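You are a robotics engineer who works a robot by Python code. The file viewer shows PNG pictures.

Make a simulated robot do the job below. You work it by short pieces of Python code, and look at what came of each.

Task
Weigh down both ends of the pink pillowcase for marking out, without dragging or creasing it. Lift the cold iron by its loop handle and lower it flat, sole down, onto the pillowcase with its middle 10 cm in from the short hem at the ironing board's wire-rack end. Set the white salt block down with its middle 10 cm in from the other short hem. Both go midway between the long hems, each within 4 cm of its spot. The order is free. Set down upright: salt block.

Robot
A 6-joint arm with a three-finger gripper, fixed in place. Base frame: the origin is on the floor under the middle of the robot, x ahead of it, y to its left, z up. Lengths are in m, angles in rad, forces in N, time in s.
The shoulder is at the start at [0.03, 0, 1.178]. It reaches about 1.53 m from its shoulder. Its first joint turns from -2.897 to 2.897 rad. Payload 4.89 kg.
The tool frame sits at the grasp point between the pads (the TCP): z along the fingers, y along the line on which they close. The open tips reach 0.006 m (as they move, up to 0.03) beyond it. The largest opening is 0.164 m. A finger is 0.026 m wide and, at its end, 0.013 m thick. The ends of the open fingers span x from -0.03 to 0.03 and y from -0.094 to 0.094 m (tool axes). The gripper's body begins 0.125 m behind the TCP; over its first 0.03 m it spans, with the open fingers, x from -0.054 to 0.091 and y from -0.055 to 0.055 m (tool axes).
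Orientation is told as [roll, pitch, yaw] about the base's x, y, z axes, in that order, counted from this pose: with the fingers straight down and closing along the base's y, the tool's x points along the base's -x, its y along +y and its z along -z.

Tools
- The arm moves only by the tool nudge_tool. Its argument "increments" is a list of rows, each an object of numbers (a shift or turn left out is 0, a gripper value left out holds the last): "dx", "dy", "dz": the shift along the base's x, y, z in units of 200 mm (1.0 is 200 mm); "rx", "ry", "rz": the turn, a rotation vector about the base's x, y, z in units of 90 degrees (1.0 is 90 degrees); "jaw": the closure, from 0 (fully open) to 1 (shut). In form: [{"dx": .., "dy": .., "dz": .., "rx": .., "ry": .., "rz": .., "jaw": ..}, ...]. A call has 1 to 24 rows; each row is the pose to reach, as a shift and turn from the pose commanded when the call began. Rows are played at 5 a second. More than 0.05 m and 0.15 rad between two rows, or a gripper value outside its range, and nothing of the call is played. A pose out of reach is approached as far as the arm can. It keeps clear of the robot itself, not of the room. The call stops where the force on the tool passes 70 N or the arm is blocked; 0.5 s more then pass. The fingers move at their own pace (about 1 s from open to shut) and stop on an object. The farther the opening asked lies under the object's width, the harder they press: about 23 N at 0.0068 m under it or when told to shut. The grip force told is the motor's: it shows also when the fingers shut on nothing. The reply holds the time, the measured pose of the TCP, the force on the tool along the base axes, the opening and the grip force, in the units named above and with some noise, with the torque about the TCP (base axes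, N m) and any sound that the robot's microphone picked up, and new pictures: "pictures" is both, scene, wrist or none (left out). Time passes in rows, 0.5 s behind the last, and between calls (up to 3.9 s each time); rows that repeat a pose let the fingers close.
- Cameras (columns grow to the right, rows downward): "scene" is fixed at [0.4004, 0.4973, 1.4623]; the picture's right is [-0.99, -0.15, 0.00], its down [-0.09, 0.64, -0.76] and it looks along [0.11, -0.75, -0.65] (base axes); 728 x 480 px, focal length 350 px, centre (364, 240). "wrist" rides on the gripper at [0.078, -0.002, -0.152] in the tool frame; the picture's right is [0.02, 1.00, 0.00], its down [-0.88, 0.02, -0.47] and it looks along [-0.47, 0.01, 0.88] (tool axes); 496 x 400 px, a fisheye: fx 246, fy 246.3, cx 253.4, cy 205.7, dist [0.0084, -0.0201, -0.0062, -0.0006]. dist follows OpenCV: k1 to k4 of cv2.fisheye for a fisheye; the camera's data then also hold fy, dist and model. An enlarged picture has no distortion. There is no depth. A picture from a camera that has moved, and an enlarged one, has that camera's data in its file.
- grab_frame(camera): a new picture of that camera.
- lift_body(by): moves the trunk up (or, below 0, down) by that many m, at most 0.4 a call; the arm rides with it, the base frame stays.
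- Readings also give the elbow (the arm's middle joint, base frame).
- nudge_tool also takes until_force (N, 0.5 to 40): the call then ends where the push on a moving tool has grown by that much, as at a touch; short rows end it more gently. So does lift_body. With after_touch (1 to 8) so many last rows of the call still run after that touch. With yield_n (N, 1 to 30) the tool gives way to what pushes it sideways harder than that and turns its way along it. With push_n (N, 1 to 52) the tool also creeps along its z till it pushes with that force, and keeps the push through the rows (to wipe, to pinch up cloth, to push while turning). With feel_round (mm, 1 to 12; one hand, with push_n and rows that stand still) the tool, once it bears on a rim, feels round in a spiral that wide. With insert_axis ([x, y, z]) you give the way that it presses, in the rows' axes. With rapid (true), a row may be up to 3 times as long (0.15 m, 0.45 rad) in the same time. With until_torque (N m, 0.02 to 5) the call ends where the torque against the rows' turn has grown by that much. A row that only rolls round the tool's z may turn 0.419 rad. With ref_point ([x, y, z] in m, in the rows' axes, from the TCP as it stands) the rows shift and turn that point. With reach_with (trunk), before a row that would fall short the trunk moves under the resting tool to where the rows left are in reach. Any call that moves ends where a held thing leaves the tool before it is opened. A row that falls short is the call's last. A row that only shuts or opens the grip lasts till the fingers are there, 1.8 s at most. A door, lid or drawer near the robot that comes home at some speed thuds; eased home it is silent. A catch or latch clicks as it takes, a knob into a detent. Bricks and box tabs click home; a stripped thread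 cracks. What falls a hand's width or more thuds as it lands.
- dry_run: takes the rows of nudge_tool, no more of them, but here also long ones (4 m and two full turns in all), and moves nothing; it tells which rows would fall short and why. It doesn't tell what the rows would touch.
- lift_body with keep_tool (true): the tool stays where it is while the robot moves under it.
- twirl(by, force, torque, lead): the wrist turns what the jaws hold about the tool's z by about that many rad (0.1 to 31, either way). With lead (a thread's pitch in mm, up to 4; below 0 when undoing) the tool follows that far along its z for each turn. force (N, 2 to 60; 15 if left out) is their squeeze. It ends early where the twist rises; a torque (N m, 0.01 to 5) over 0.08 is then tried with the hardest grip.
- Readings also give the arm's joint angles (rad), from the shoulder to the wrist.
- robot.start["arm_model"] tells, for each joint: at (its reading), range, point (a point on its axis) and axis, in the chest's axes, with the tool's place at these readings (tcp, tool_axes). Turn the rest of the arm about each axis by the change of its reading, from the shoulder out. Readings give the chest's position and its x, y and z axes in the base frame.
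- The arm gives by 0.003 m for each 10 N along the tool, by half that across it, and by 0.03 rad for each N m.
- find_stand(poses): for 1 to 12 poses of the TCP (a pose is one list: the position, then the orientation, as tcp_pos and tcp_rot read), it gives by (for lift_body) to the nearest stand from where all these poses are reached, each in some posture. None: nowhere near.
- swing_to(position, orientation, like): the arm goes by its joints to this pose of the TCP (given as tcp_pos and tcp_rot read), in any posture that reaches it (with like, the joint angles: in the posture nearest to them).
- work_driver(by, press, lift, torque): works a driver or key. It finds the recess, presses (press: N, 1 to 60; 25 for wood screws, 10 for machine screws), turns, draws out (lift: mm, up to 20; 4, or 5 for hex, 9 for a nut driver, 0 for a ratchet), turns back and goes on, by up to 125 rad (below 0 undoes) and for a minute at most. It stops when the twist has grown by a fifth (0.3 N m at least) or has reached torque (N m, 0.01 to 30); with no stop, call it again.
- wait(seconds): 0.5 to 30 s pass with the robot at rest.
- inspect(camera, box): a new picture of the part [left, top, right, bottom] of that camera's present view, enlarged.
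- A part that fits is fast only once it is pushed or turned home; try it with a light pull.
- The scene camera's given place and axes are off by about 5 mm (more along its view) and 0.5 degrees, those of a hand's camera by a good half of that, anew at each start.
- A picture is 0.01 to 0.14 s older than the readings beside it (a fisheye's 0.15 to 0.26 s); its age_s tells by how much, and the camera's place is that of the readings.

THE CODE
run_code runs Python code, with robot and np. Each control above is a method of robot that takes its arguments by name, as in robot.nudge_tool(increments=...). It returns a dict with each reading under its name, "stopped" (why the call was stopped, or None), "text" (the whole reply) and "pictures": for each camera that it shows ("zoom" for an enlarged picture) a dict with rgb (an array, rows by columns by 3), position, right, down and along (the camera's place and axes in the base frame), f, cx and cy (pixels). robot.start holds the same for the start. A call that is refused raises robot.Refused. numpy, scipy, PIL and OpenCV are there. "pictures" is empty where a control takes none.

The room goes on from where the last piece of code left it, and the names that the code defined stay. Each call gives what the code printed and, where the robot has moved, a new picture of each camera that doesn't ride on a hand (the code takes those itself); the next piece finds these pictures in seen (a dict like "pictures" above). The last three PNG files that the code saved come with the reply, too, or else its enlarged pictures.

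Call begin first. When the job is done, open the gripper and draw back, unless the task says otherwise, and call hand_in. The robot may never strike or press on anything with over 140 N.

Request:
begin()

```text
The code runs in /workdir/runs/start0.
time_s: 0.0
tcp_pos: [0.6284, -0.0572, 1.2063]
tcp_rot: [0.002, -0.001, 0.001]
force: [-0.4, -0.6, 0.8]
moment: [-0.01, 0.0, 0.0]
width: 0.1636
finger_force: 0.1
joint angles: [0.096, 0.037, 0.0, 2.079, 0.002, 1.569, -0.098]
elbow: [0.0542, -0.0032, 1.7675]
trunk travel left (down, up): [-0.225, 0.165]
chest position: [0.0005, -0.0003, 1.1774]
chest axes: [[1.0, 0.0002, 0.0], [-0.0002, 1.0, 0.0], [0.0, 0.0, 1.0]]
at 0 s; pictures: scene
```

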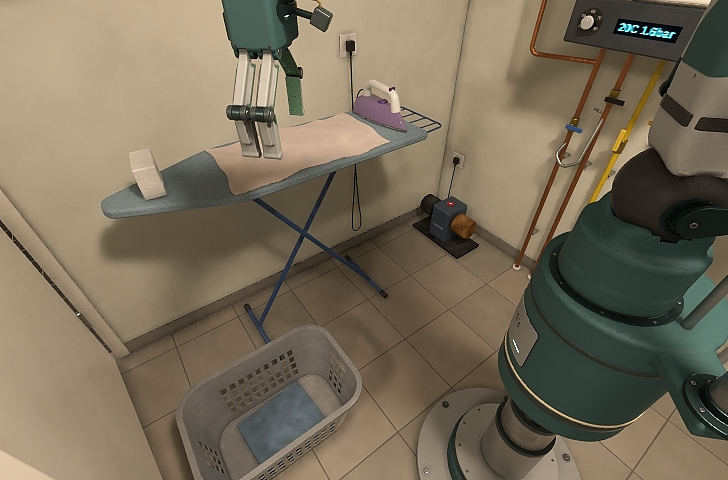

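```python
print({k:v for k,v in robot.start.items() if k not in ('pictures',)})
from PIL import Image
def save(p,name): Image.fromarray(p['rgb']).save(name)
r=robot.inspect(camera='scene',box=[300,60,460,170]); save(r['pictures']['zoom'],'a.png')
r=robot.inspect(camera='scene',box=[90,110,290,240]); save(r['pictures']['zoom'],'b.png')
r=robot.grab_frame(camera='wrist'); print(r['text']); p=r['pictures']['wrist']; save(p,'c.png')
print({k:v for k,v in p.items() if k!='rgb'})
p=robot.start['pictures']['scene'];print({k:v for k,v in p.items() if k!='rgb'})
```

```text
{'stopped': None, 'text': 'time_s: 0.0\ntcp_pos: [0.6284, -0.0572, 1.2063]\ntcp_rot: [0.002, -0.001, 0.001]\nforce: [-0.4, -0.6, 0.8]\nmoment: [-0.01, 0.0, 0.0]\nwidth: 0.1636\nfinger_force: 0.1\njoint angles: [0.096, 0.037, 0.0, 2.079, 0.002, 1.569, -0.098]\nelbow: [0.0542, -0.0032, 1.7675]\ntrunk travel left (down, up): [-0.225, 0.165]\nchest position: [0.0005, -0.0003, 1.1774]\nchest axes: [[1.0, 0.0002, 0.0], [-0.0002, 1.0, 0.0], [0.0, 0.0, 1.0]]', 'time_s': 0.0, 'tcp_pos': [0.6284, -0.0572, 1.2063], 'tcp_rot': [0.002, -0.001, 0.001], 'force': [-0.4, -0.6, 0.8], 'moment': [-0.01, 0.0, 0.0], 'width': 0.1636, 'finger_force': 0.1, 'joint angles': [0.096, 0.037, 0.0, 2.079, 0.002, 1.569, -0.098], 'elbow': [0.0542, -0.0032, 1.7675], 'trunk travel left (down, up)': [-0.225, 0.165], 'chest position': [0.0005, -0.0003, 1.1774], 'chest axes': [[1.0, 0.0002, 0.0], [-0.0002, 1.0, 0.0], [0.0, 0.0, 1.0]], 'arm_model': {'at': [0.09652, 0.03683, 0.0, 2.07781, 0.00122, 1.56923, -0.09756], 'range': [[-2.86234, 2.86234], [-0.90757, 1.46608], [0.0, 0.0], [0.48869, 2.9147], [-2.86234, 2.86234], [-2.00713, 2.00713], [-3.00197, 3.00197]], 'point': [[0.03, 0.0, -0.178], [0.03, 0.0, 0.0], [0.0365, -0.0006, 0.1777], [0.0517, -0.0021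, 0.5924], [0.5279, -0.0482, 0.3267], [0.6274, -0.0578, 0.3267], [0.6275, -0.0577, 0.2617]], 'axis': [[0.0, 0.0, -1.0], [0.0, 0.0, 0.0], [0.0, 0.0, 0.0], [0.0, 0.0, 0.0], [0.9954, -0.0963, 0.0], [0.0963, 0.9953, 0.0013], [0.0016, 0.0011, -1.0]], 'slides': [False, False, False, False, False, False, False], 'tcp': [0.6279, -0.0575, 0.0297], 'tool_axes': [[-1.0, -0.001, -0.0016], [-0.0011, 1.0, 0.0011], [0.0016, 0.0011, -1.0]]}}
taken
{'position': array([ 0.5502, -0.0598,  1.3604]), 'right': array([-0.0229,  0.9997,  0.0015]), 'down': array([0.8801, 0.0195, 0.4744]), 'along': array([ 0.4742,  0.0121, -0.8803]), 'f': 246.0, 'cx': 253.4, 'cy': 205.7, 'fy': 246.3, 'dist': array([ 0.0084, -0.0201, -0.0062, -0.0006]), 'model': 'fisheye', 'age_s': 0.254}
{'position': array([0.4004, 0.4973, 1.4623]), 'right': array([-0.9891, -0.1469,  0.    ]), 'down': array([-0.0949,  0.6392, -0.7632]), 'along': array([ 0.1121, -0.7549, -0.6462]), 'f': 350.4, 'cx': 364.0, 'cy': 240.0, 'age_s': 0.057}
at 0 s; pictures: a.png, b.png, c.png
```

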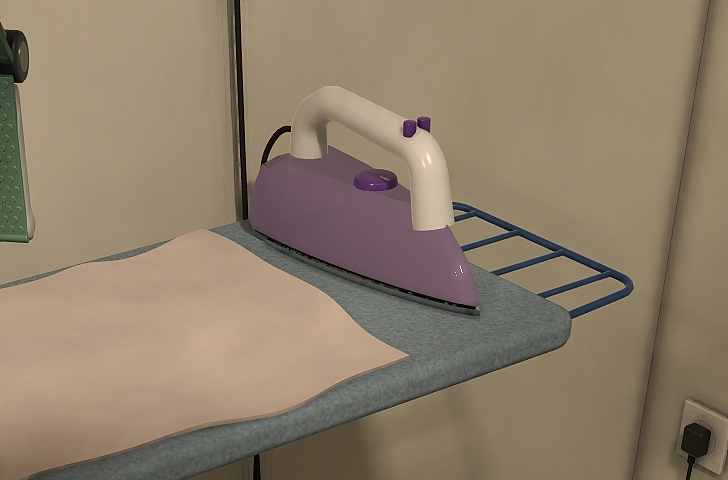

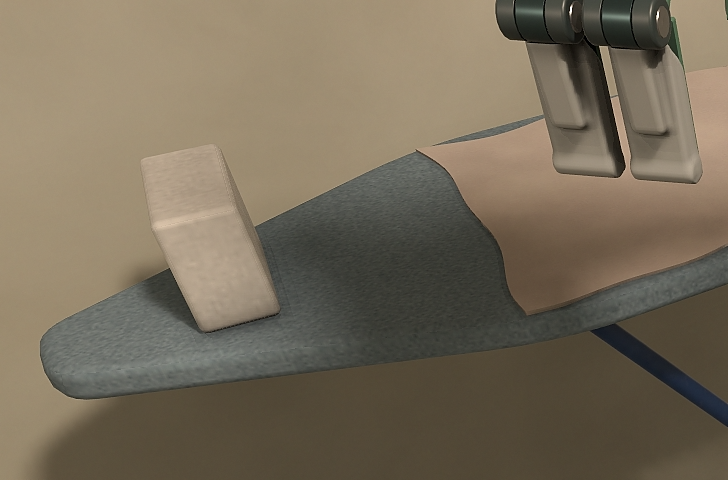

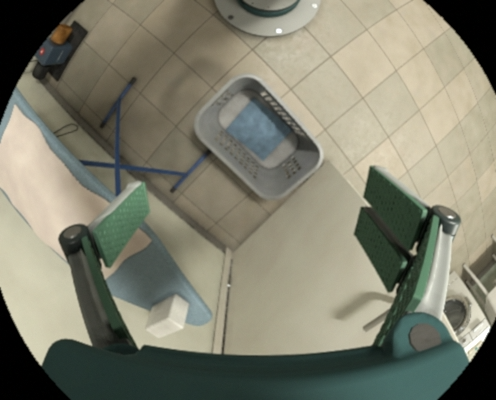

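```python
import cv2
from scipy.spatial.transform import Rotation as Rot
np.set_printoptions(precision=4,suppress=True)
def ray(p,u,v):
    x=(u-p['cx'])/p['f']; y=(v-p['cy'])/p.get('fy',p['f'])
    if p.get('model')=='fisheye':
        td=np.hypot(x,y); k=p['dist']; t=td
        for _ in range(30):
            t=t-(t*(1+k[0]*t**2+k[1]*t**4+k[2]*t**6+k[3]*t**8)-td)/(1+3*k[0]*t**2+5*k[1]*t**4+7*k[2]*t**6+9*k[3]*t**8)
        s=np.sin(t)/max(td,1e-9); d=np.array([x*s,y*s,np.cos(t)])
    else: d=np.array([x,y,1.])
    w=d[0]*np.array(p['right'])+d[1]*np.array(p['down'])+d[2]*np.array(p['along'])
    return np.array(p['position']),w/np.linalg.norm(w)
def proj(p,P):
    P=np.atleast_2d(P)-np.array(p['position'])
    x=P@np.array(p['right']);y=P@np.array(p['down']);z=P@np.array(p['along'])
    if p.get('model')=='fisheye':
        r=np.hypot(x,y);t=np.arctan2(r,z);k=p['dist']
        td=t*(1+k[0]*t**2+k[1]*t**4+k[2]*t**6+k[3]*t**8); s=td/np.maximum(r,1e-9)
        return np.stack([p['cx']+p['f']*x*s,p['cy']+p['fy']*y*s],-1)
    return np.stack([p['cx']+p['f']*x/z,p['cy']+p.get('fy',p['f'])*y/z],-1)
def onz(p,u,v,z):
    o,d=ray(p,u,v); return o+d*(z-o[2])/d[2]
def tri(obs):
    A=np.zeros((3,3));b=np.zeros(3);R=[]
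    for p,u,v in obs:
        o,d=ray(p,u,v);M=np.eye(3)-np.outer(d,d);A+=M;b+=M@o;R.append((M,o))
    X=np.linalg.solve(A,b); return X,[round(float(np.linalg.norm(M@(X-o))),4) for M,o in R]
S0=robot.start['pictures']['scene']
W0=robot.grab_frame(camera='wrist')['pictures']['wrist']
print(tri([(S0,104,207),(W0,209,320)]))
print(tri([(S0,234,195),(W0,152,240)]))
print(tri([(S0,390,141),(W0,16,105)]))
print(tri([(S0,140,158),(W0,165,322)]))
for z in (0.8,0.85,0.9):
    print(z,[onz(S0,u,v,z) for u,v in [(234,195),(205,151),(390,141),(345,112),(405,131),(354,111),(155,197)]])
```

```text
(array([ 1.2244, -0.1865,  0.901 ]), [0.0064, 0.0064])
(array([ 0.8993, -0.2998,  0.9031]), [0.0017, 0.0017])
(array([ 0.4934, -0.6999,  0.9108]), [0.0117, 0.0117])
(array([ 1.1374, -0.2923,  0.9944]), [0.0157, 0.0157])
0.8 [array([ 0.9939, -0.4481,  0.8   ]), array([ 1.257 , -0.7481,  0.8   ]), array([ 0.5012, -0.9584,  0.8   ]), array([ 0.7616, -1.2701,  0.8   ]), array([ 0.4423, -1.0757,  0.8   ]), array([ 0.7182, -1.2908,  0.8   ]), array([ 1.2559, -0.3966,  0.8   ])]
0.85 [array([ 0.9491, -0.3767,  0.85  ]), array([ 1.1923, -0.6541,  0.85  ]), array([ 0.4936, -0.8485,  0.85  ]), array([ 0.7344, -1.1366,  0.85  ]), array([ 0.4392, -0.957 ,  0.85  ]), array([ 0.6942, -1.1558,  0.85  ]), array([ 1.1913, -0.3291,  0.85  ])]
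0.9 [array([ 0.9043, -0.3053,  0.9   ]), array([ 1.1276, -0.56  ,  0.9   ]), array([ 0.486 , -0.7386,  0.9   ]), array([ 0.7071, -1.0032,  0.9   ]), array([ 0.436 , -0.8382,  0.9   ]), array([ 0.6702, -1.0208,  0.9   ]), array([ 1.1267, -0.2616,  0.9   ])]
at 0 s; pictures: none, as the robot has not moved
```

```python
print([onz(S0,u,v,0) for u,v in [(130,350),(250,303),(437,212)]])
R0=np.diag([-1.,1,-1])
def RM(rpy): return Rot.from_euler('xyz',rpy).as_matrix()@R0
last=robot.start
def st(r):
    print('t',r['time_s'],'pos',r['tcp_pos'],'rot',r['tcp_rot'],'F',r['force'],'M',r['moment'],'w',r['width'],'ff',r['finger_force'],'stop',r['stopped'])
    for l in r['text'].split('\n'):
        if not any(l.startswith(k) for k in ('time_s','tcp_','force:','moment','width','finger_force','joint angles','elbow','trunk','chest')): print('  |',l)
def rows_to(pos=None,rpy=None,step=0.03,astep=0.1,jaw=None):
    p0=np.array(last['tcp_pos']);Ra=RM(last['tcp_rot'])
    d=np.zeros(3) if pos is None else np.array(pos)-p0
    rv=np.zeros(3) if rpy is None else Rot.from_matrix(RM(rpy)@Ra.T).as_rotvec()
    return d,rv
def mk(d,rv=(0,0,0),jaw=None):
    r=dict(dx=d[0]/0.2,dy=d[1]/0.2,dz=d[2]/0.2,rx=rv[0]/(np.pi/2),ry=rv[1]/(np.pi/2),rz=rv[2]/(np.pi/2))
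    r={k:float(v) for k,v in r.items()}
    if jaw is not None: r['jaw']=float(jaw)
    return r
def rel(d,rv=(0,0,0),step=0.03,astep=0.1,jaw=None,hold=1,quiet=False,**kw):
    global last
    d=np.array(d,float);rv=np.array(rv,float)
    n=max(1,int(np.ceil(max(np.linalg.norm(d)/step,np.linalg.norm(rv)/astep))))
    m=int(np.ceil(n/(24-hold))); k=int(np.ceil(n/m))
    for j in range(m):
        rows=[mk(d/m*(i+1)/k,rv/m*(i+1)/k,jaw) for i in range(k)]
        if j==m-1: rows+= [rows[-1]]*hold
        last=robot.nudge_tool(increments=rows,**kw)
        if last['stopped']: break
    if not quiet: st(last)
    return last
def go(pos=None,rpy=None,**kw):
    d,rv=rows_to(pos,rpy); return rel(d,rv,**kw)
def wr(name=None,scale=2):
    p=robot.grab_frame(camera='wrist')['pictures']['wrist']
    if name: Image.fromarray(p['rgb']).resize((496*scale,400*scale),Image.LANCZOS).save(name)
    return p
def zoom(cam,box,name):
    p=robot.inspect(camera=cam,box=box)['pictures']['zoom']; save(p,name); return p
go([0.72,-0.50,1.28],[0,0,-0.77])
W1=wr('a.png')
```

```text
[array([ 1.6267, -0.2557,  0.    ]), array([ 1.1784, -0.608 , -0.    ]), array([ 0.1846, -1.5931,  0.    ])]
t 3.8 pos [0.7189, -0.5017, 1.282] rot [0.004, 0.006, -0.77] F [-1.2, -0.5, 0.0] M [0.01, 0.0, 0.06] w 0.1636 ff 0.1 stop None
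  | joints allow a turn about the tool's z of: [2.793, -3.142]
at 4 s; pictures: scene, a.png
```

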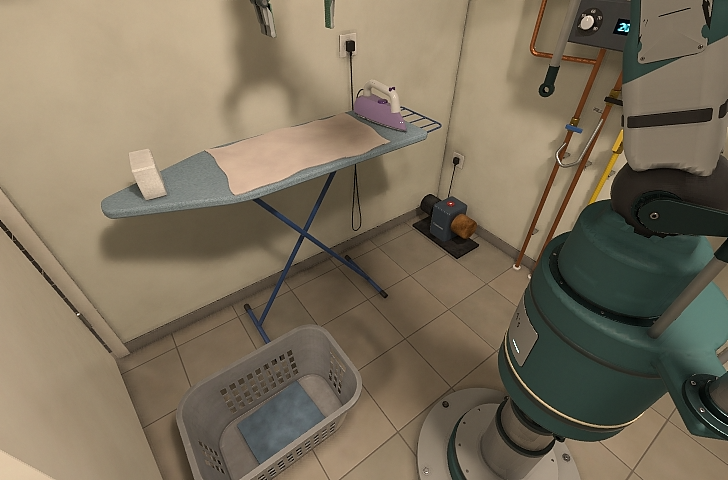

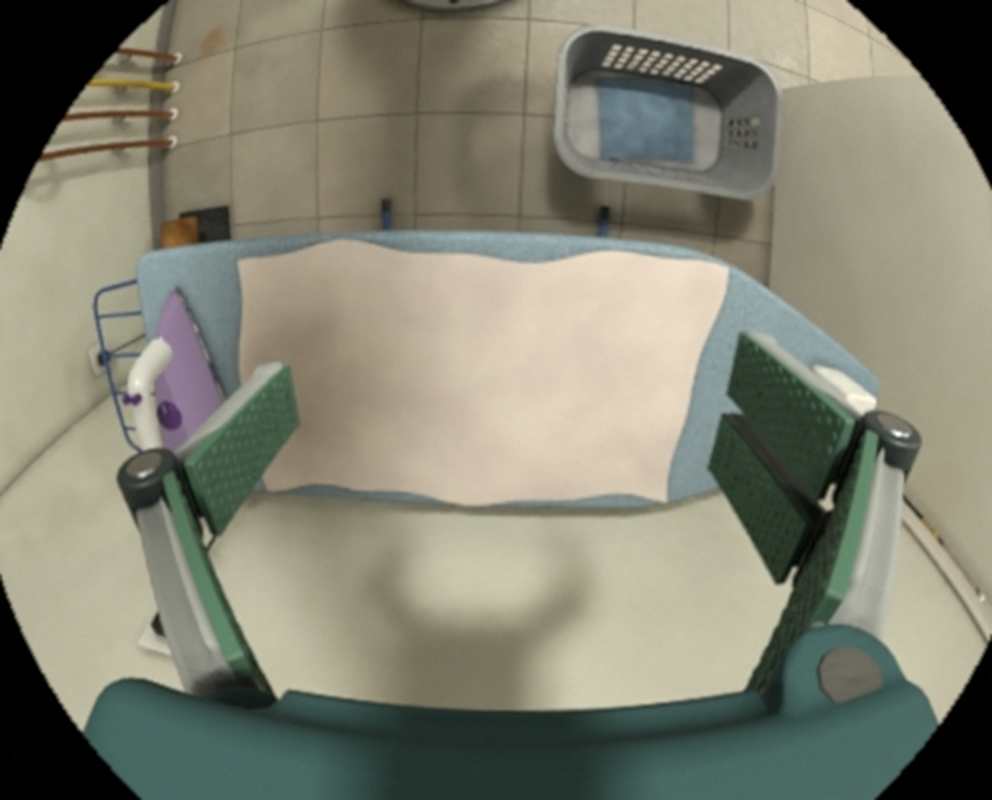

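```python
Za=zoom('scene',[185,125,305,205],'a.png')
Zb=zoom('scene',[325,72,445,152],'b.png')
Zc=zoom('wrist',[60,80,420,300],'c.png')
print({k:v for k,v in Zc.items() if k!='rgb'},Zc['rgb'].shape)
print({k:v for k,v in Za.items() if k!='rgb'})
```

```text
{'position': array([ 0.6631, -0.4506,  1.4351]), 'right': array([0.6809, 0.7324, 0.0042]), 'down': array([ 0.6469, -0.6042,  0.4653]), 'along': array([ 0.3433, -0.3141, -0.8851]), 'f': 237.2, 'cx': 278.3, 'cy': 275.1, 'age_s': 0.242} (496, 496, 3)
{'position': array([0.4004, 0.4973, 1.4623]), 'right': array([-0.9891, -0.1469,  0.    ]), 'down': array([-0.0949,  0.6392, -0.7632]), 'along': array([ 0.1121, -0.7549, -0.6462]), 'f': 2102.2, 'cx': 1078.0, 'cy': 690.0, 'age_s': 0.078}
at 4 s; pictures: a.png, b.png, c.png
```

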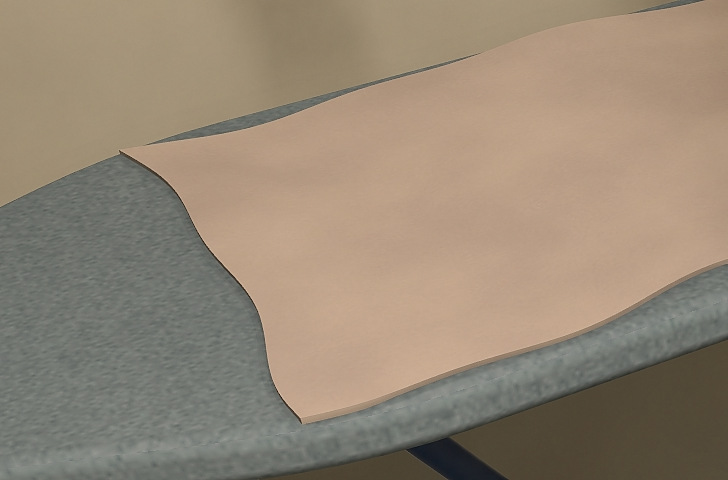

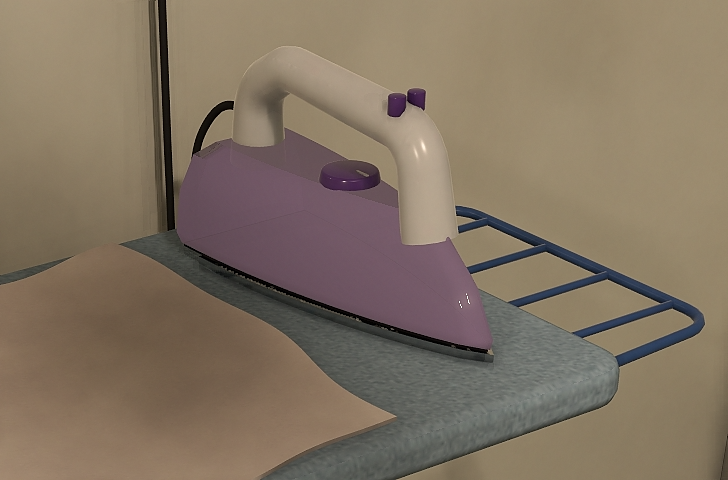

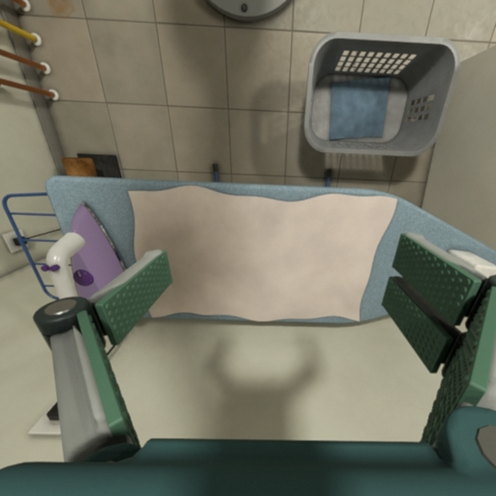

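```python
cA=tri([(Za,302,418),(W1,728/2,267/2)]);cB=tri([(Za,120,151),(W1,667/2,501/2)])
cC=tri([(Zb,397,416),(W1,238/2,259/2)]);cD=tri([(Zb,116,244),(W1,266/2,490/2)])
print(cA,cB,cC,cD,sep='\n')
print('nose',tri([(Zb,493,350),(W1,178/2,290/2)]))
print('btn',tri([(Zb,397,96),(W1,135/2,399/2)]),tri([(Zb,417,92),(W1,126/2,399/2)]))
print('dial',tri([(Zb,350,170),(W1,168/2,415/2)]))
th=np.radians(46.5); U=np.array([np.cos(th),np.sin(th),0]); V=np.array([np.sin(th),-np.cos(th),0])
def uv(P): P=np.array(P); return np.array([P[:2]@U[:2],P[:2]@V[:2]]+list(P[2:]))
def xy(u,v,z): return u*U+v*V+np.array([0,0,z])
for c in (cA,cB,cC,cD): print(uv(c[0]))
from PIL import ImageDraw
def ortho(p,z,u0,u1,v0,v1,res=0.001,name=None,marks=()):
    # picture: u grows to right, v grows down
    us=np.arange(u0,u1,res);vs=np.arange(v0,v1,res)
    uu,vv=np.meshgrid(us,vs);P=uu.reshape(-1,1)*U+vv.reshape(-1,1)*V+np.array([0,0,z])
    q=proj(p,P).astype(np.float32).reshape(len(vs),len(us),2)
    im=cv2.remap(np.ascontiguousarray(p['rgb']),q[...,0]-0.5,q[...,1]-0.5,cv2.INTER_CUBIC)
    I=Image.fromarray(im);D=ImageDraw.Draw(I)
    for u in np.arange(np.ceil(u0/0.05)*0.05,u1,0.05):
        D.text(((u-u0)/res+2,0),'%.2f'%u,fill=(255,0,0))
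        for v in np.arange(np.ceil(v0/0.05)*0.05,v1,0.05):
            x=(u-u0)/res;y=(v-v0)/res;D.line([x-2,y,x+2,y],fill=(255,0,0));D.line([x,y-2,x,y+2],fill=(255,0,0))
    for v in np.arange(np.ceil(v0/0.05)*0.05,v1,0.05): D.text((0,(v-v0)/res),'%.2f'%v,fill=(255,0,0))
    for u,v in marks:
        x=(u-u0)/res;y=(v-v0)/res;D.ellipse([x-5,y-5,x+5,y+5],outline=(0,0,255),width=2)
    if name:I.save(name)
    return im
S1=robot.grab_frame(camera='scene')['pictures']['scene']
ortho(W1,0.9,-0.5,0.8,0.75,1.3,name='a.png');ortho(S1,0.9,-0.5,0.8,0.75,1.3,name='b.png');
```

```text
(array([ 0.9116, -0.3207,  0.8907]), [0.0001, 0.0001])
(array([ 1.1372, -0.5721,  0.8965]), [0.0004, 0.0004])
(array([ 0.4915, -0.7424,  0.8931]), [0.0079, 0.0079])
(array([ 0.7177, -0.995 ,  0.8984]), [0.0062, 0.0062])
nose (array([ 0.4399, -0.8386,  0.8964]), [0.0113, 0.0113])
btn (array([ 0.5124, -0.8933,  1.037 ]), [0.0089, 0.0089]) (array([ 0.5007, -0.9065,  1.0357]), [0.009, 0.009])
dial (array([ 0.5448, -0.9354,  0.9763]), [0.0084, 0.0084])
[0.3949 0.882  0.8907]
[0.3678 1.2187 0.8965]
[-0.2002  0.8675  0.8931]
[-0.2277  1.2055  0.8984]
at 4 s; pictures: a.png, b.png
```

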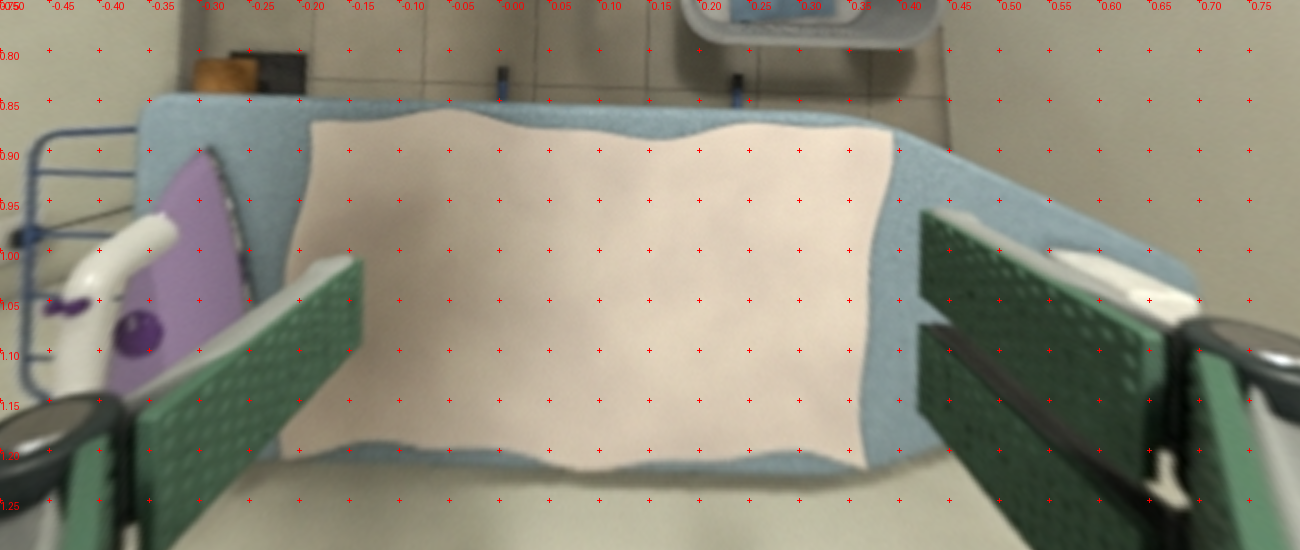

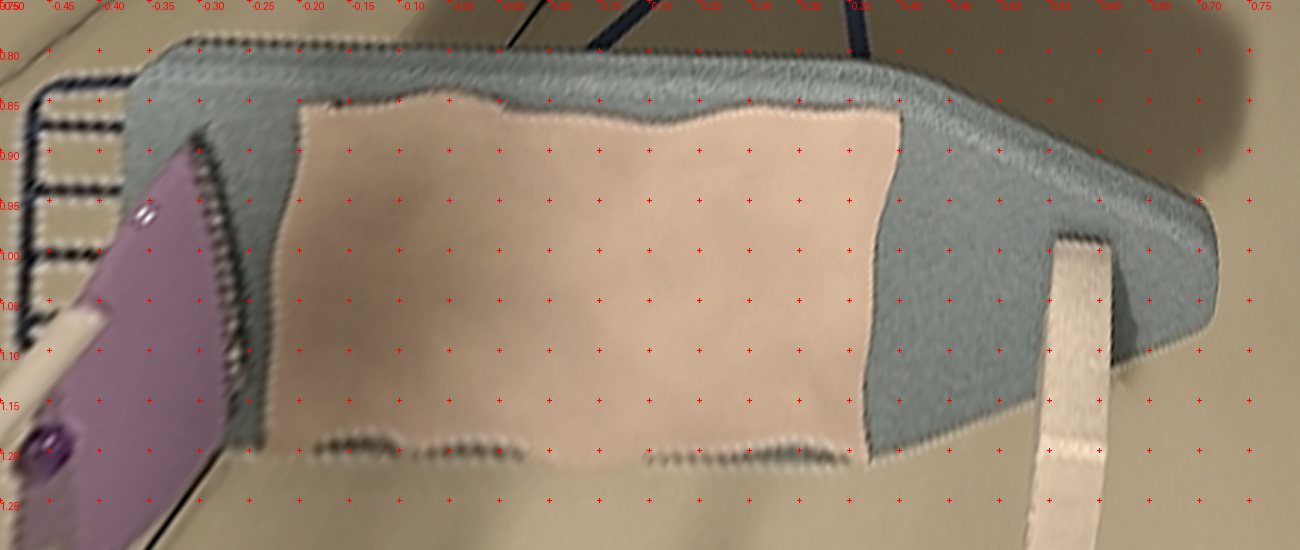

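```python
YAW=np.radians(-44.5)
go(xy(-0.29,0.93,1.24),[0,0,YAW])
W2=wr('a.png')
Z2=zoom('wrist',[150,90,350,290],'b.png')
```

```text
t 7.3 pos [0.475, -0.8491, 1.2412] rot [0.001, -0.005, -0.776] F [0.1, -0.2, 0.3] M [0.04, -0.03, -0.03] w 0.164 ff 0.1 stop None
  | joints allow a turn about the tool's z of: [3.316, -2.618]
at 7 s; pictures: scene, a.png, b.png
```

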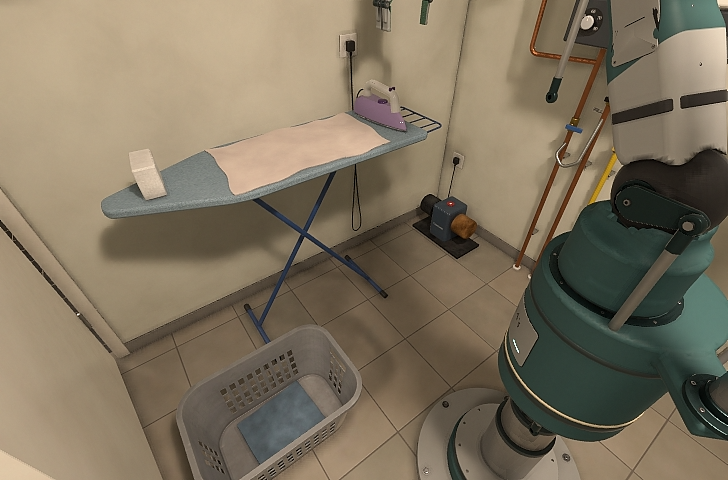

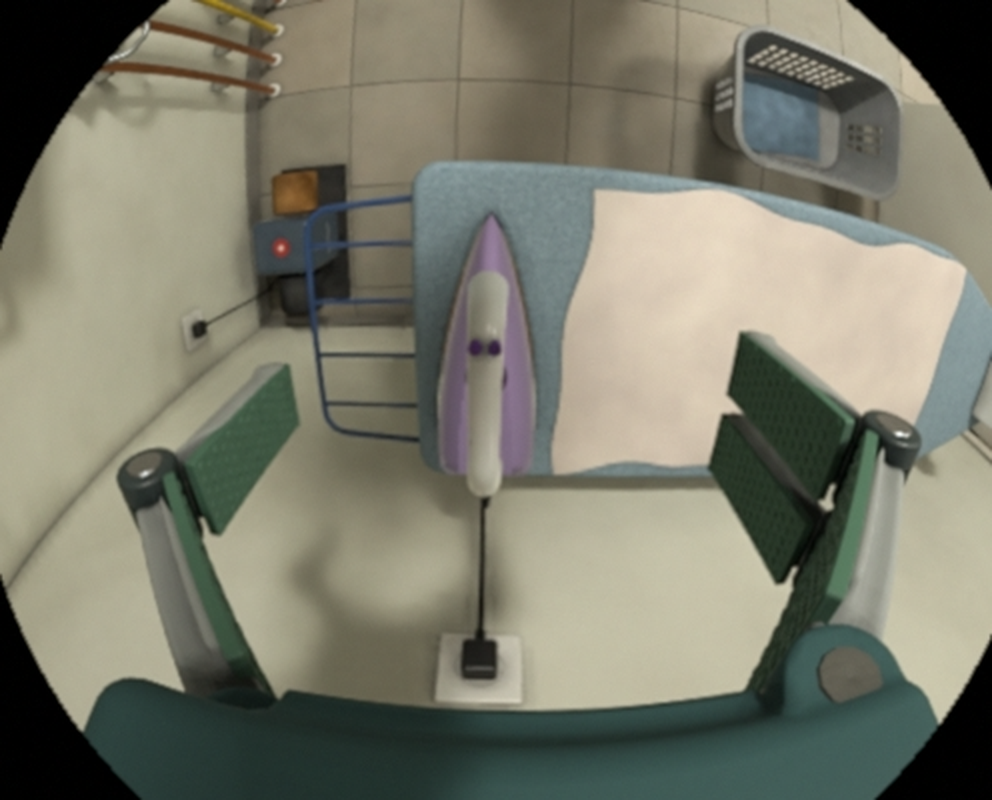

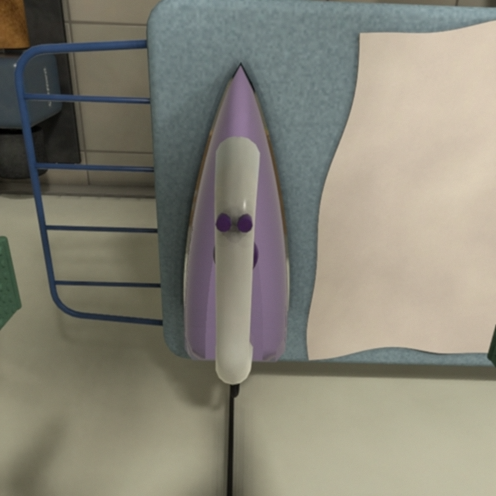

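```python
go(xy(-0.05,1.03,1.20),[0,0,YAW-np.pi/2])
go(xy(-0.05,1.03,1.08),[0,0,YAW-np.pi/2])
W3=wr('a.png')
Z3=zoom('wrist',[140,170,360,390],'b.png')
```

```text
t 10.9 pos [0.713, -0.7443, 1.1983] rot [-0.01, -0.009, -2.349] F [1.5, 0.0, 0.0] M [-0.01, 0.01, 0.06] w 0.1634 ff 0.1 stop None
  | joints allow a turn about the tool's z of: [1.396, -4.538]
t 12.2 pos [0.7138, -0.7459, 1.0788] rot [0.005, 0.006, -2.352] F [0.0, -0.7, -0.1] M [0.06, 0.04, -0.02] w 0.1634 ff 0.0 stop None
  | joints allow a turn about the tool's z of: [1.396, -4.538]
at 12 s; pictures: scene, a.png, b.png
```

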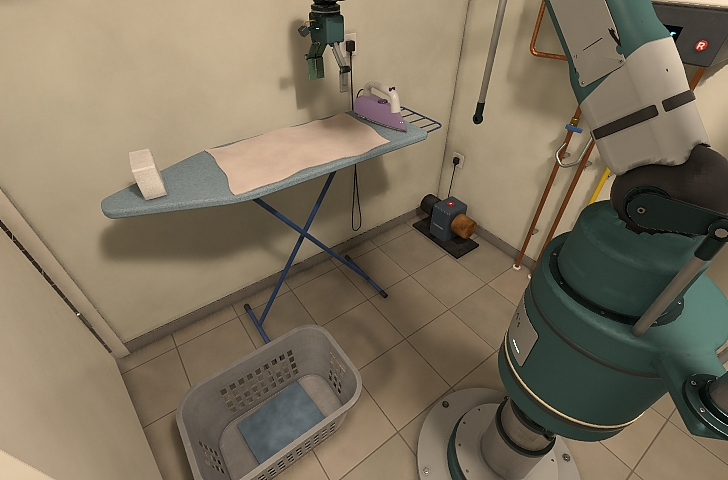

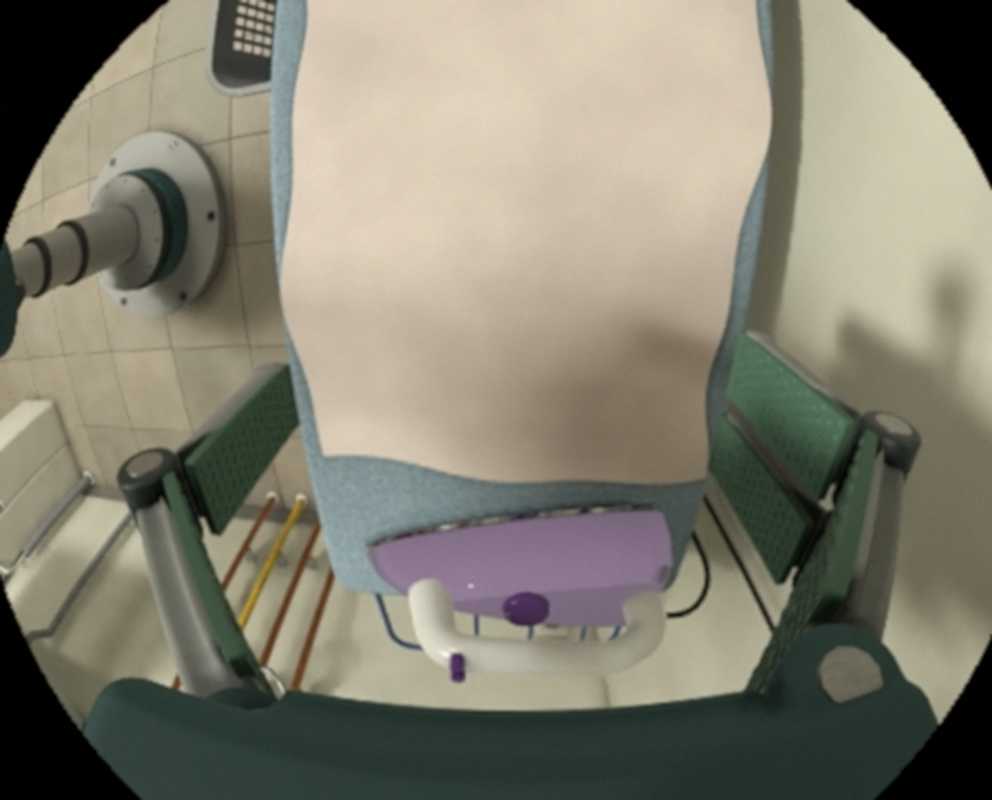

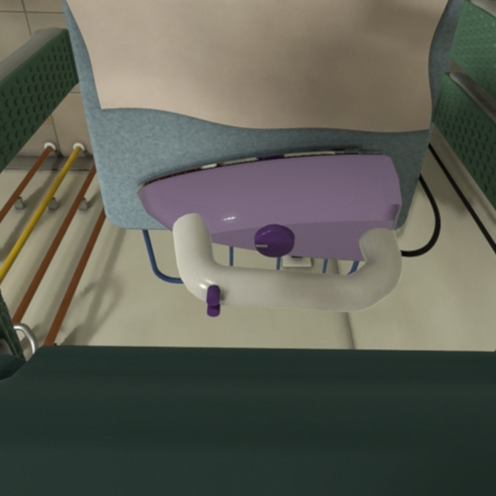

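```python
def T(obs): X,e=tri(obs); return uv(X),e
print('C',T([(Z2,360,33),(Z3,101,108),(W1,238/2,259/2)]))
print('D',T([(Z2,308,359),(Z3,430,130),(W1,266/2,490/2)]))
print('A',T([(W2,965/2,266/2),(W1,728/2,267/2)]))
print('nose',T([(Z2,241,63),(Z3,138,186),(W1,178/2,290/2)]))
print('btn near',T([(Z2,245,224),(Z3,213,300),(W1,135/2,399/2)]))
print('btn far',T([(Z2,223,224),(Z3,213,312),(W1,126/2,399/2)]))
print('dial',T([(Z2,236,255),(Z3,275,243),(W1,168/2,415/2)]))
def side(p,u,v0,v1,z0,z1,res=0.0005,name=None,slope=0,vref=1.0):
    vs=np.arange(v0,v1,res);zs=np.arange(z1,z0,-res)
    vv,zz=np.meshgrid(vs,zs);vv1=vv.reshape(-1,1);P=(u+slope*(vv1-vref))*U+vv1*V+zz.reshape(-1,1)*np.array([0,0,1])
    q=proj(p,P).astype(np.float32).reshape(len(zs),len(vs),2)
    im=cv2.remap(np.ascontiguousarray(p['rgb']),q[...,0]-0.5,q[...,1]-0.5,cv2.INTER_CUBIC)
    I=Image.fromarray(im);D=ImageDraw.Draw(I)
    for v in np.arange(np.ceil(v0/0.02)*0.02,v1,0.02):
        D.text(((v-v0)/res+2,0),'%.2f'%v,fill=(255,0,0))
        for z in np.arange(np.ceil(z0/0.02)*0.02,z1,0.02):
            x=(v-v0)/res;y=(z1-z)/res;D.line([x-2,y,x+2,y],fill=(255,0,0));D.line([x,y-2,x,y+2],fill=(255,0,0))
    for z in np.arange(np.ceil(z0/0.02)*0.02,z1,0.02): D.text((0,(z1-z)/res),'%.2f'%z,fill=(255,0,0))
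    I.save(name)
ortho(Z2,0.895,-0.45,-0.1,0.82,1.3,res=0.0006,name='a.png');
ortho(Z2,1.02,-0.45,-0.1,0.82,1.3,res=0.0006,name='b.png');
side(Z3,-0.30,0.85,1.28,0.85,1.1,name='c.png',slope=-0.03)
```

```text
C (array([-0.1999,  0.8721,  0.8831]), [0.0014, 0.0017, 0.0016])
D (array([-0.2292,  1.2167,  0.8858]), [0.0002, 0.0008, 0.0009])
A (array([0.4027, 0.8828, 0.874 ]), [0.0021, 0.0021])
nose (array([-0.3021,  0.8984,  0.8887]), [0.0025, 0.0026, 0.0046])
btn near (array([-0.2981,  0.9943,  1.0251]), [0.0005, 0.001, 0.0013])
btn far (array([-0.3141,  0.9939,  1.0256]), [0.0008, 0.0011, 0.0014])
dial (array([-0.3081,  1.0489,  0.9617]), [0.0003, 0.0007, 0.0008])
at 12 s; pictures: a.png, b.png, c.png
```

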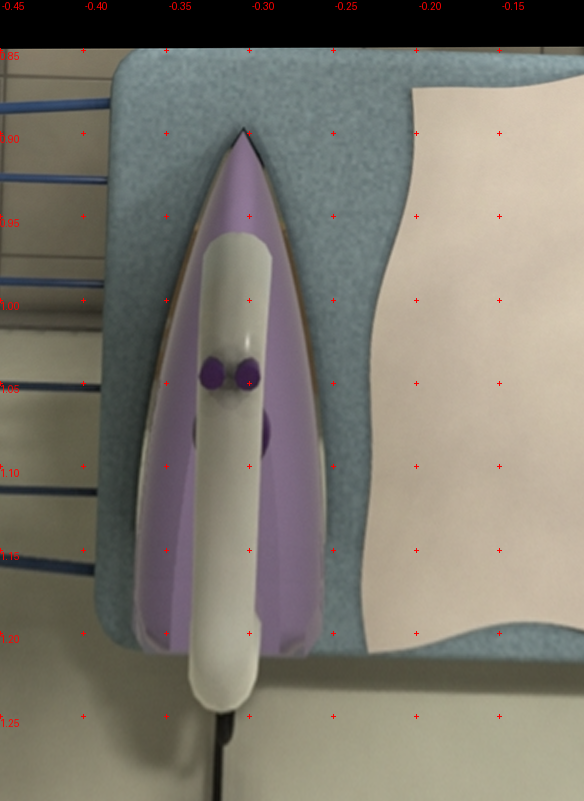

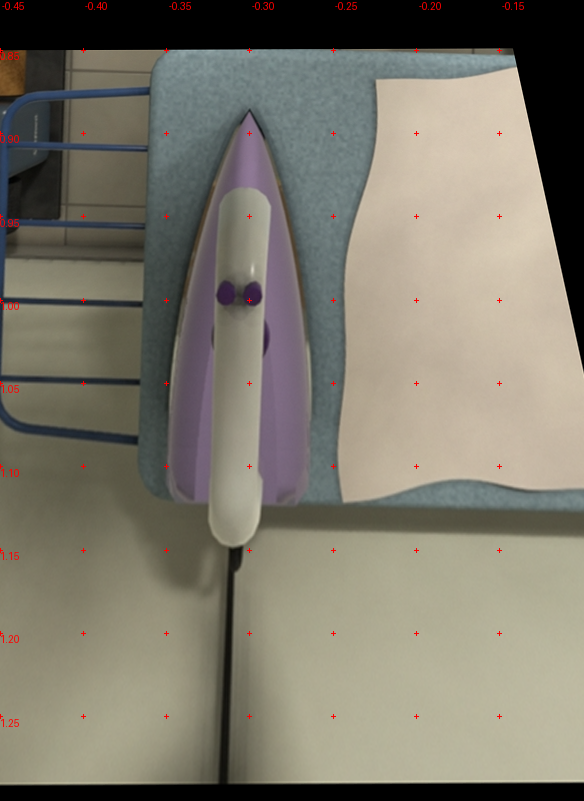

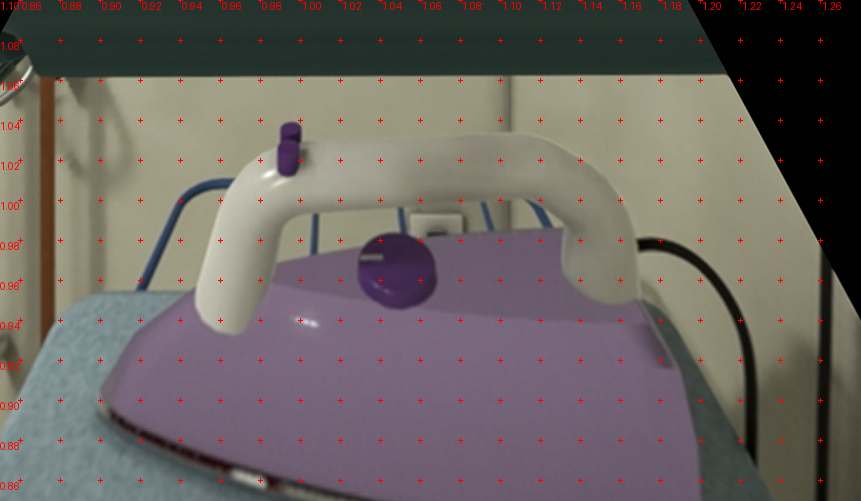

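```python
YAW=np.radians(-45.2)
go(xy(-0.05,1.03,1.18))
go(xy(-0.3075,1.062,1.18),[0,0,YAW],jaw=0.5)
go(xy(-0.3075,1.062,1.10),[0,0,YAW],hold=2)
print(uv(last['tcp_pos']))
W4=wr('a.png')
Z4=zoom('wrist',[130,80,370,320],'b.png')
zoom('scene',[310,20,460,150],'c.png');
```

```text
t 13.6 pos [0.7103, -0.746, 1.1802] rot [0.005, 0.006, -2.352] F [0.5, -0.9, 0.0] M [0.03, 0.03, 0.01] w 0.1634 ff 0.1 stop None
  | joints allow a turn about the tool's z of: [1.396, -4.363]
t 16.2 pos [0.6501, -0.8072, 1.1809] rot [0.006, 0.013, -1.785] F [0.3, 0.0, -0.2] M [-0.01, 0.01, -0.02] w 0.0816 ff 0.1 stop stopped in row 8: the arm was blocked; the commanded pose is now the measured one
  | joints allow a turn about the tool's z of: [2.094, -3.84]
  | the wrist leant on something, up to 54 N
  | hardest press of base, trunk or arm so far: 40 N
  | stops so far: 1
  | stopped in row 8: the arm was blocked; the commanded pose is now the measured one
t 18.6 pos [0.5586, -0.9526, 1.098] rot [0.003, -0.002, -0.782] F [0.0, 0.1, -0.4] M [0.02, 0.0, -0.01] w 0.0816 ff 0.1 stop None
  | mean force: [-0.09, -0.54, -0.3]
  | joints allow a turn about the tool's z of: [3.142, -2.618]
  | hardest press of base, trunk or arm so far: 40 N
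  | stops so far: 1
[-0.3065  1.0609  1.098 ]
at 19 s; hardest press of base, trunk or arm so far: 40 N; pictures: scene, a.png, b.png, c.png
```

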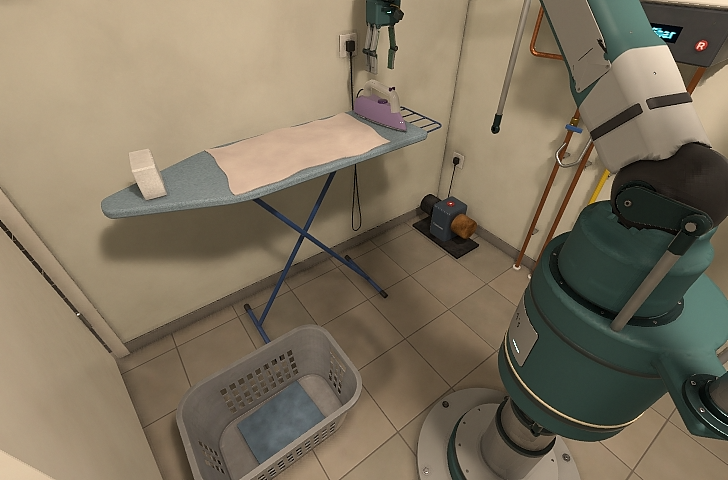

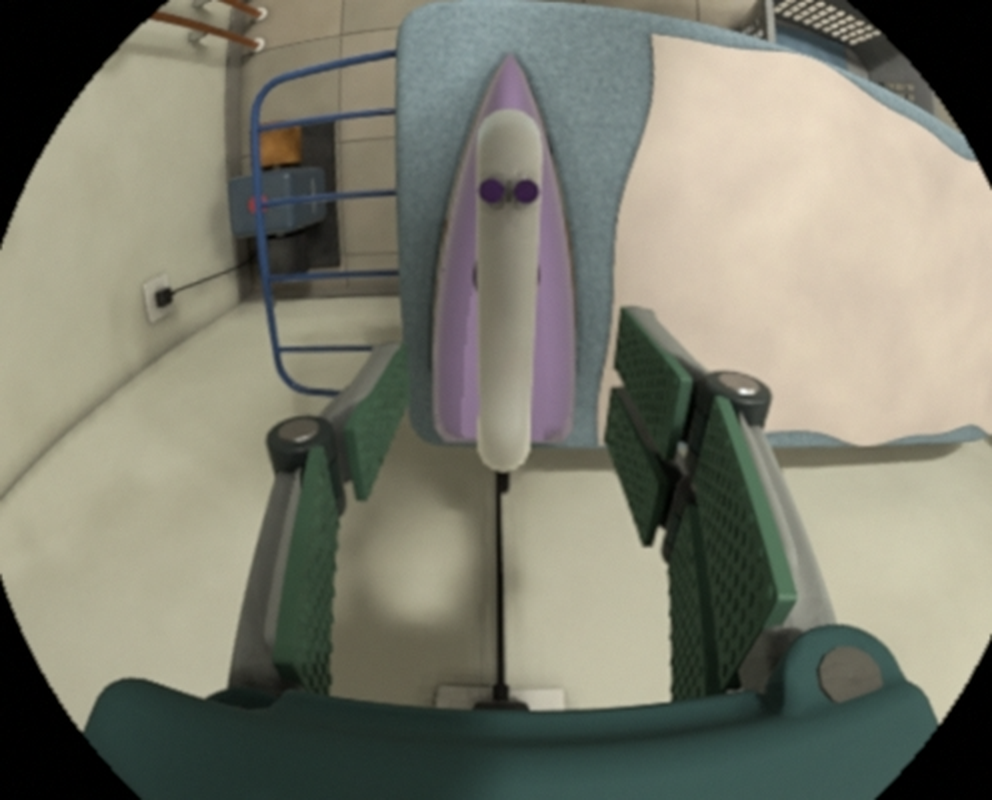

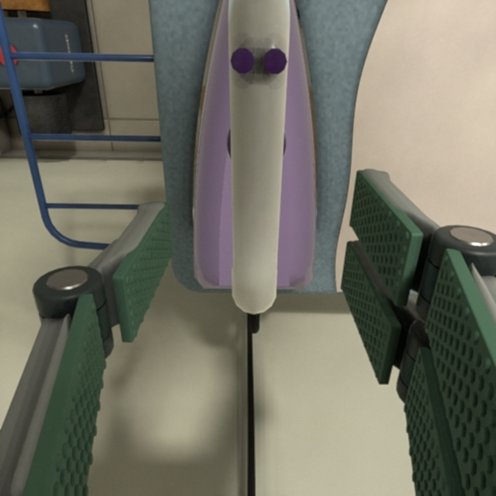

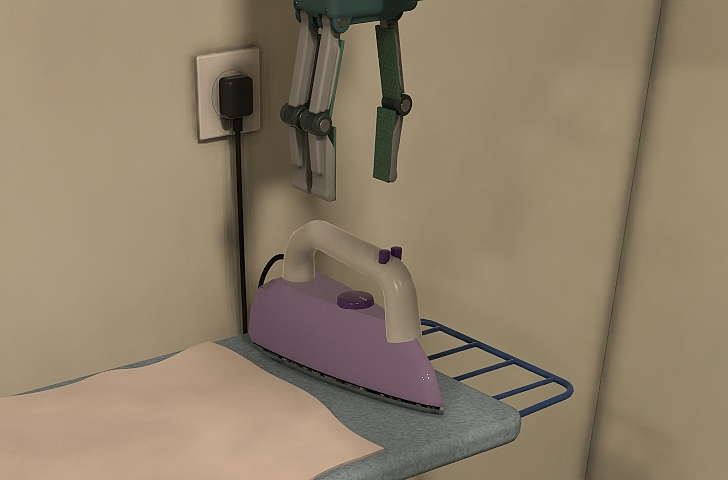

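```python
print(last['text'])
_rel=rel
def rel(*a,**k):
    allow=k.pop('allow',False)
    r=_rel(*a,**k)
    if (r['stopped'] and not allow) or 'leant' in r['text']: raise RuntimeError('stopped: '+str(r['stopped']))
    return r
go(xy(-0.3065,0.85,1.11),step=0.02)
go(xy(-0.15,0.70,1.15),step=0.025)
# tilt toward wall
Rt=Rot.from_rotvec(-U*np.radians(70)).as_matrix()@RM([0,0,YAW])
print('tool z',Rt[:,2])
rpyT=Rot.from_matrix(Rt@R0.T).as_euler('xyz');print(rpyT)
d,rv=rows_to(xy(-0.12,0.80,1.25),rpyT)
print(robot.dry_run(increments=[mk(d*i/10,rv*i/10) for i in range(1,11)])['text'])
```

```text
time_s: 18.6
tcp_pos: [0.5586, -0.9526, 1.098]
tcp_rot: [0.003, -0.002, -0.782]
force: [0.0, 0.1, -0.4]
mean force: [-0.09, -0.54, -0.3]
moment: [0.02, 0.0, -0.01]
width: 0.0816
finger_force: 0.1
joint angles: [1.065, 0.899, 0.0, 1.852, 0.002, 1.567, -0.281]
elbow: [0.2537, -0.403, 1.5499]
joints allow a turn about the tool's z of: [3.142, -2.618]
trunk travel left (down, up): [-0.225, 0.165]
chest position: [0.0005, -0.0003, 1.1774]
chest axes: [[1.0, -0.0001, 0.0], [0.0001, 1.0, 0.0], [0.0, 0.0, 1.0]]
hardest press of base, trunk or arm so far: 40 N
stops so far: 1
t 21.3 pos [0.4054, -0.8091, 1.1124] rot [-0.002, -0.011, -0.785] F [0.3, -0.2, -0.5] M [0.03, -0.01, 0.02] w 0.0816 ff 0.0 stop None
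  | joints allow a turn about the tool's z of: [3.316, -2.618]
  | hardest press of base, trunk or arm so far: 40 N
  | stops so far: 1
t 23.8 pos [0.4052, -0.5928, 1.1493] rot [-0.002, -0.005, -0.784] F [-0.5, 0.1, -0.8] M [-0.04, -0.04, -0.01] w 0.0816 ff 0.1 stop None
  | joints allow a turn about the tool's z of: [3.142, -2.793]
  | hardest press of base, trunk or arm so far: 40 N
  | stops so far: 1
tool z [ 0.6816 -0.6468 -0.342 ]
[ 0.0813 -1.2205 -0.8458]
every row is in reach
at 24 s; hardest press of base, trunk or arm so far: 40 N; pictures: scene
```

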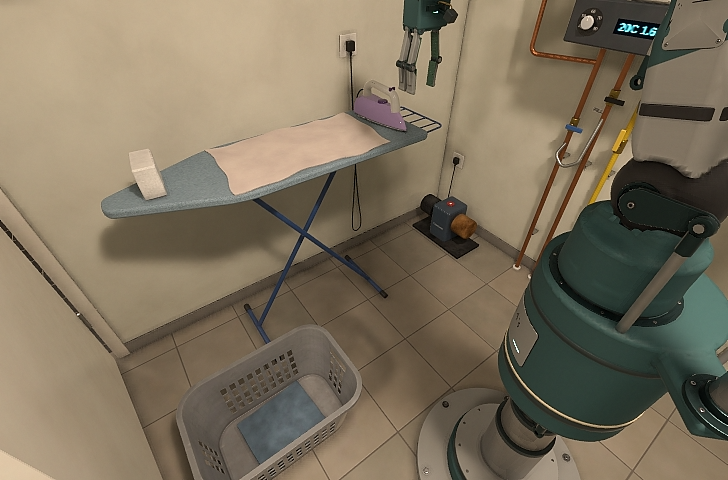

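```python
go(xy(-0.12,0.80,1.22),rpyT,step=0.02,astep=0.08,jaw=0.0)
W5=wr('a.png')
print(last['text'])
```

```text
t 27.6 pos [0.4976, -0.6363, 1.2195] rot [0.109, -1.214, -0.872] F [0.8, 0.2, -0.4] M [0.0, 0.04, 0.01] w 0.1639 ff 0.2 stop None
  | joints allow a turn about the tool's z of: [3.665, -2.269]
  | hardest press of base, trunk or arm so far: 40 N
  | stops so far: 1
time_s: 27.6
tcp_pos: [0.4976, -0.6363, 1.2195]
tcp_rot: [0.109, -1.214, -0.872]
force: [0.8, 0.2, -0.4]
moment: [0.0, 0.04, 0.01]
width: 0.1639
finger_force: 0.2
joint angles: [1.033, 0.161, 0.0, 2.508, 0.641, 0.447, -0.651]
elbow: [0.0797, -0.0807, 1.7612]
joints allow a turn about the tool's z of: [3.665, -2.269]
trunk travel left (down, up): [-0.225, 0.165]
chest position: [0.0005, -0.0004, 1.1774]
chest axes: [[1.0, 0.0, 0.0], [0.0, 1.0, 0.0001], [0.0, -0.0001, 1.0]]
hardest press of base, trunk or arm so far: 40 N
stops so far: 1
at 28 s; hardest press of base, trunk or arm so far: 40 N; pictures: scene, a.png
```

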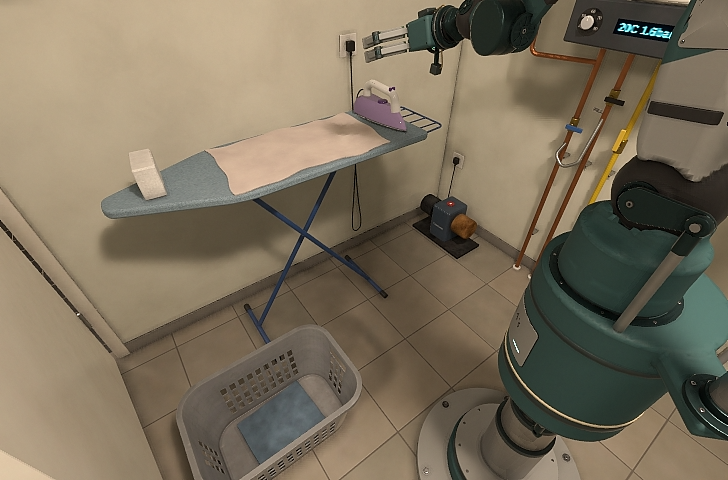

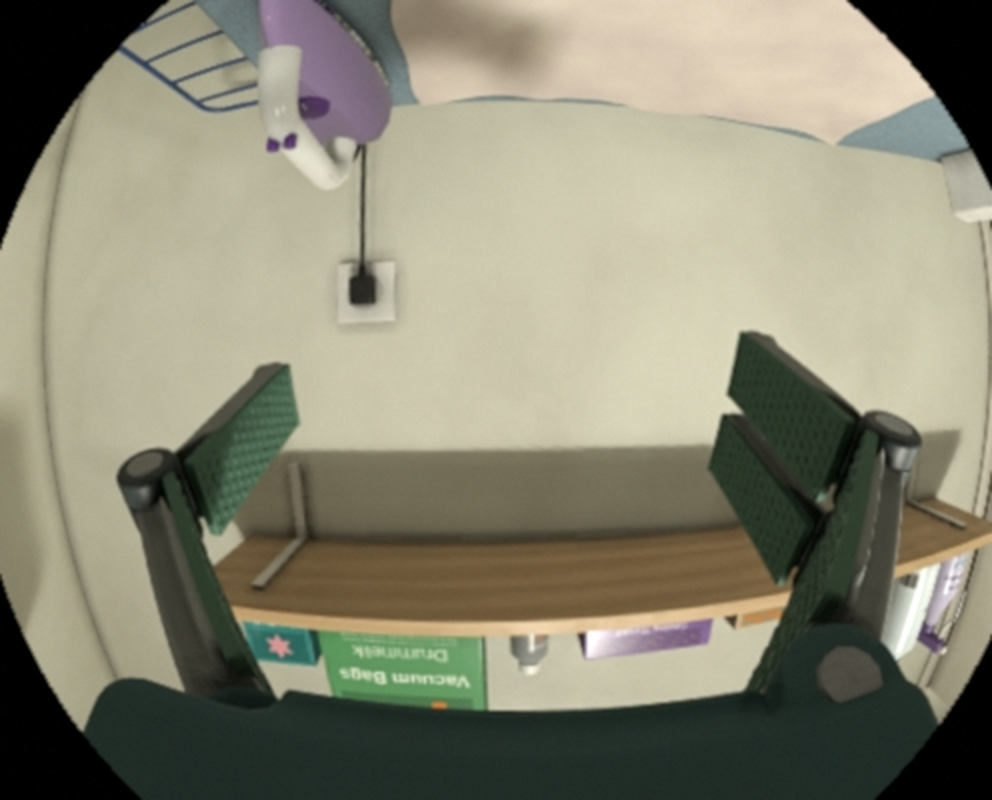

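```python
Z5=zoom('wrist',[80,160,420,400],'c.png')
Rt2=Rot.from_rotvec(-U*np.radians(80)).as_matrix()@RM([0,0,YAW])
rpyT2=Rot.from_matrix(Rt2@R0.T).as_euler('xyz')
go(xy(-0.12,0.80,1.47),rpyT2,step=0.025,astep=0.08)
W6=wr('a.png')
Z6=zoom('wrist',[80,60,420,360],'b.png')
```

```text
t 29.8 pos [0.4982, -0.6351, 1.414] rot [0.113, -1.341, -0.877] F [0.0, -0.9, 0.1] M [-0.01, -0.03, -0.01] w 0.1639 ff 0.0 stop None
  | out of reach, approached as far as the arm can: row 9 (row 9: the arm would meet the robot's body; short by 0.01 m and 0.0 rad)
  | joints allow a turn about the tool's z of: [3.84, -2.094]
  | hardest press of base, trunk or arm so far: 40 N
  | stops so far: 1
at 30 s; hardest press of base, trunk or arm so far: 40 N; pictures: scene, c.png, a.png, b.png
```

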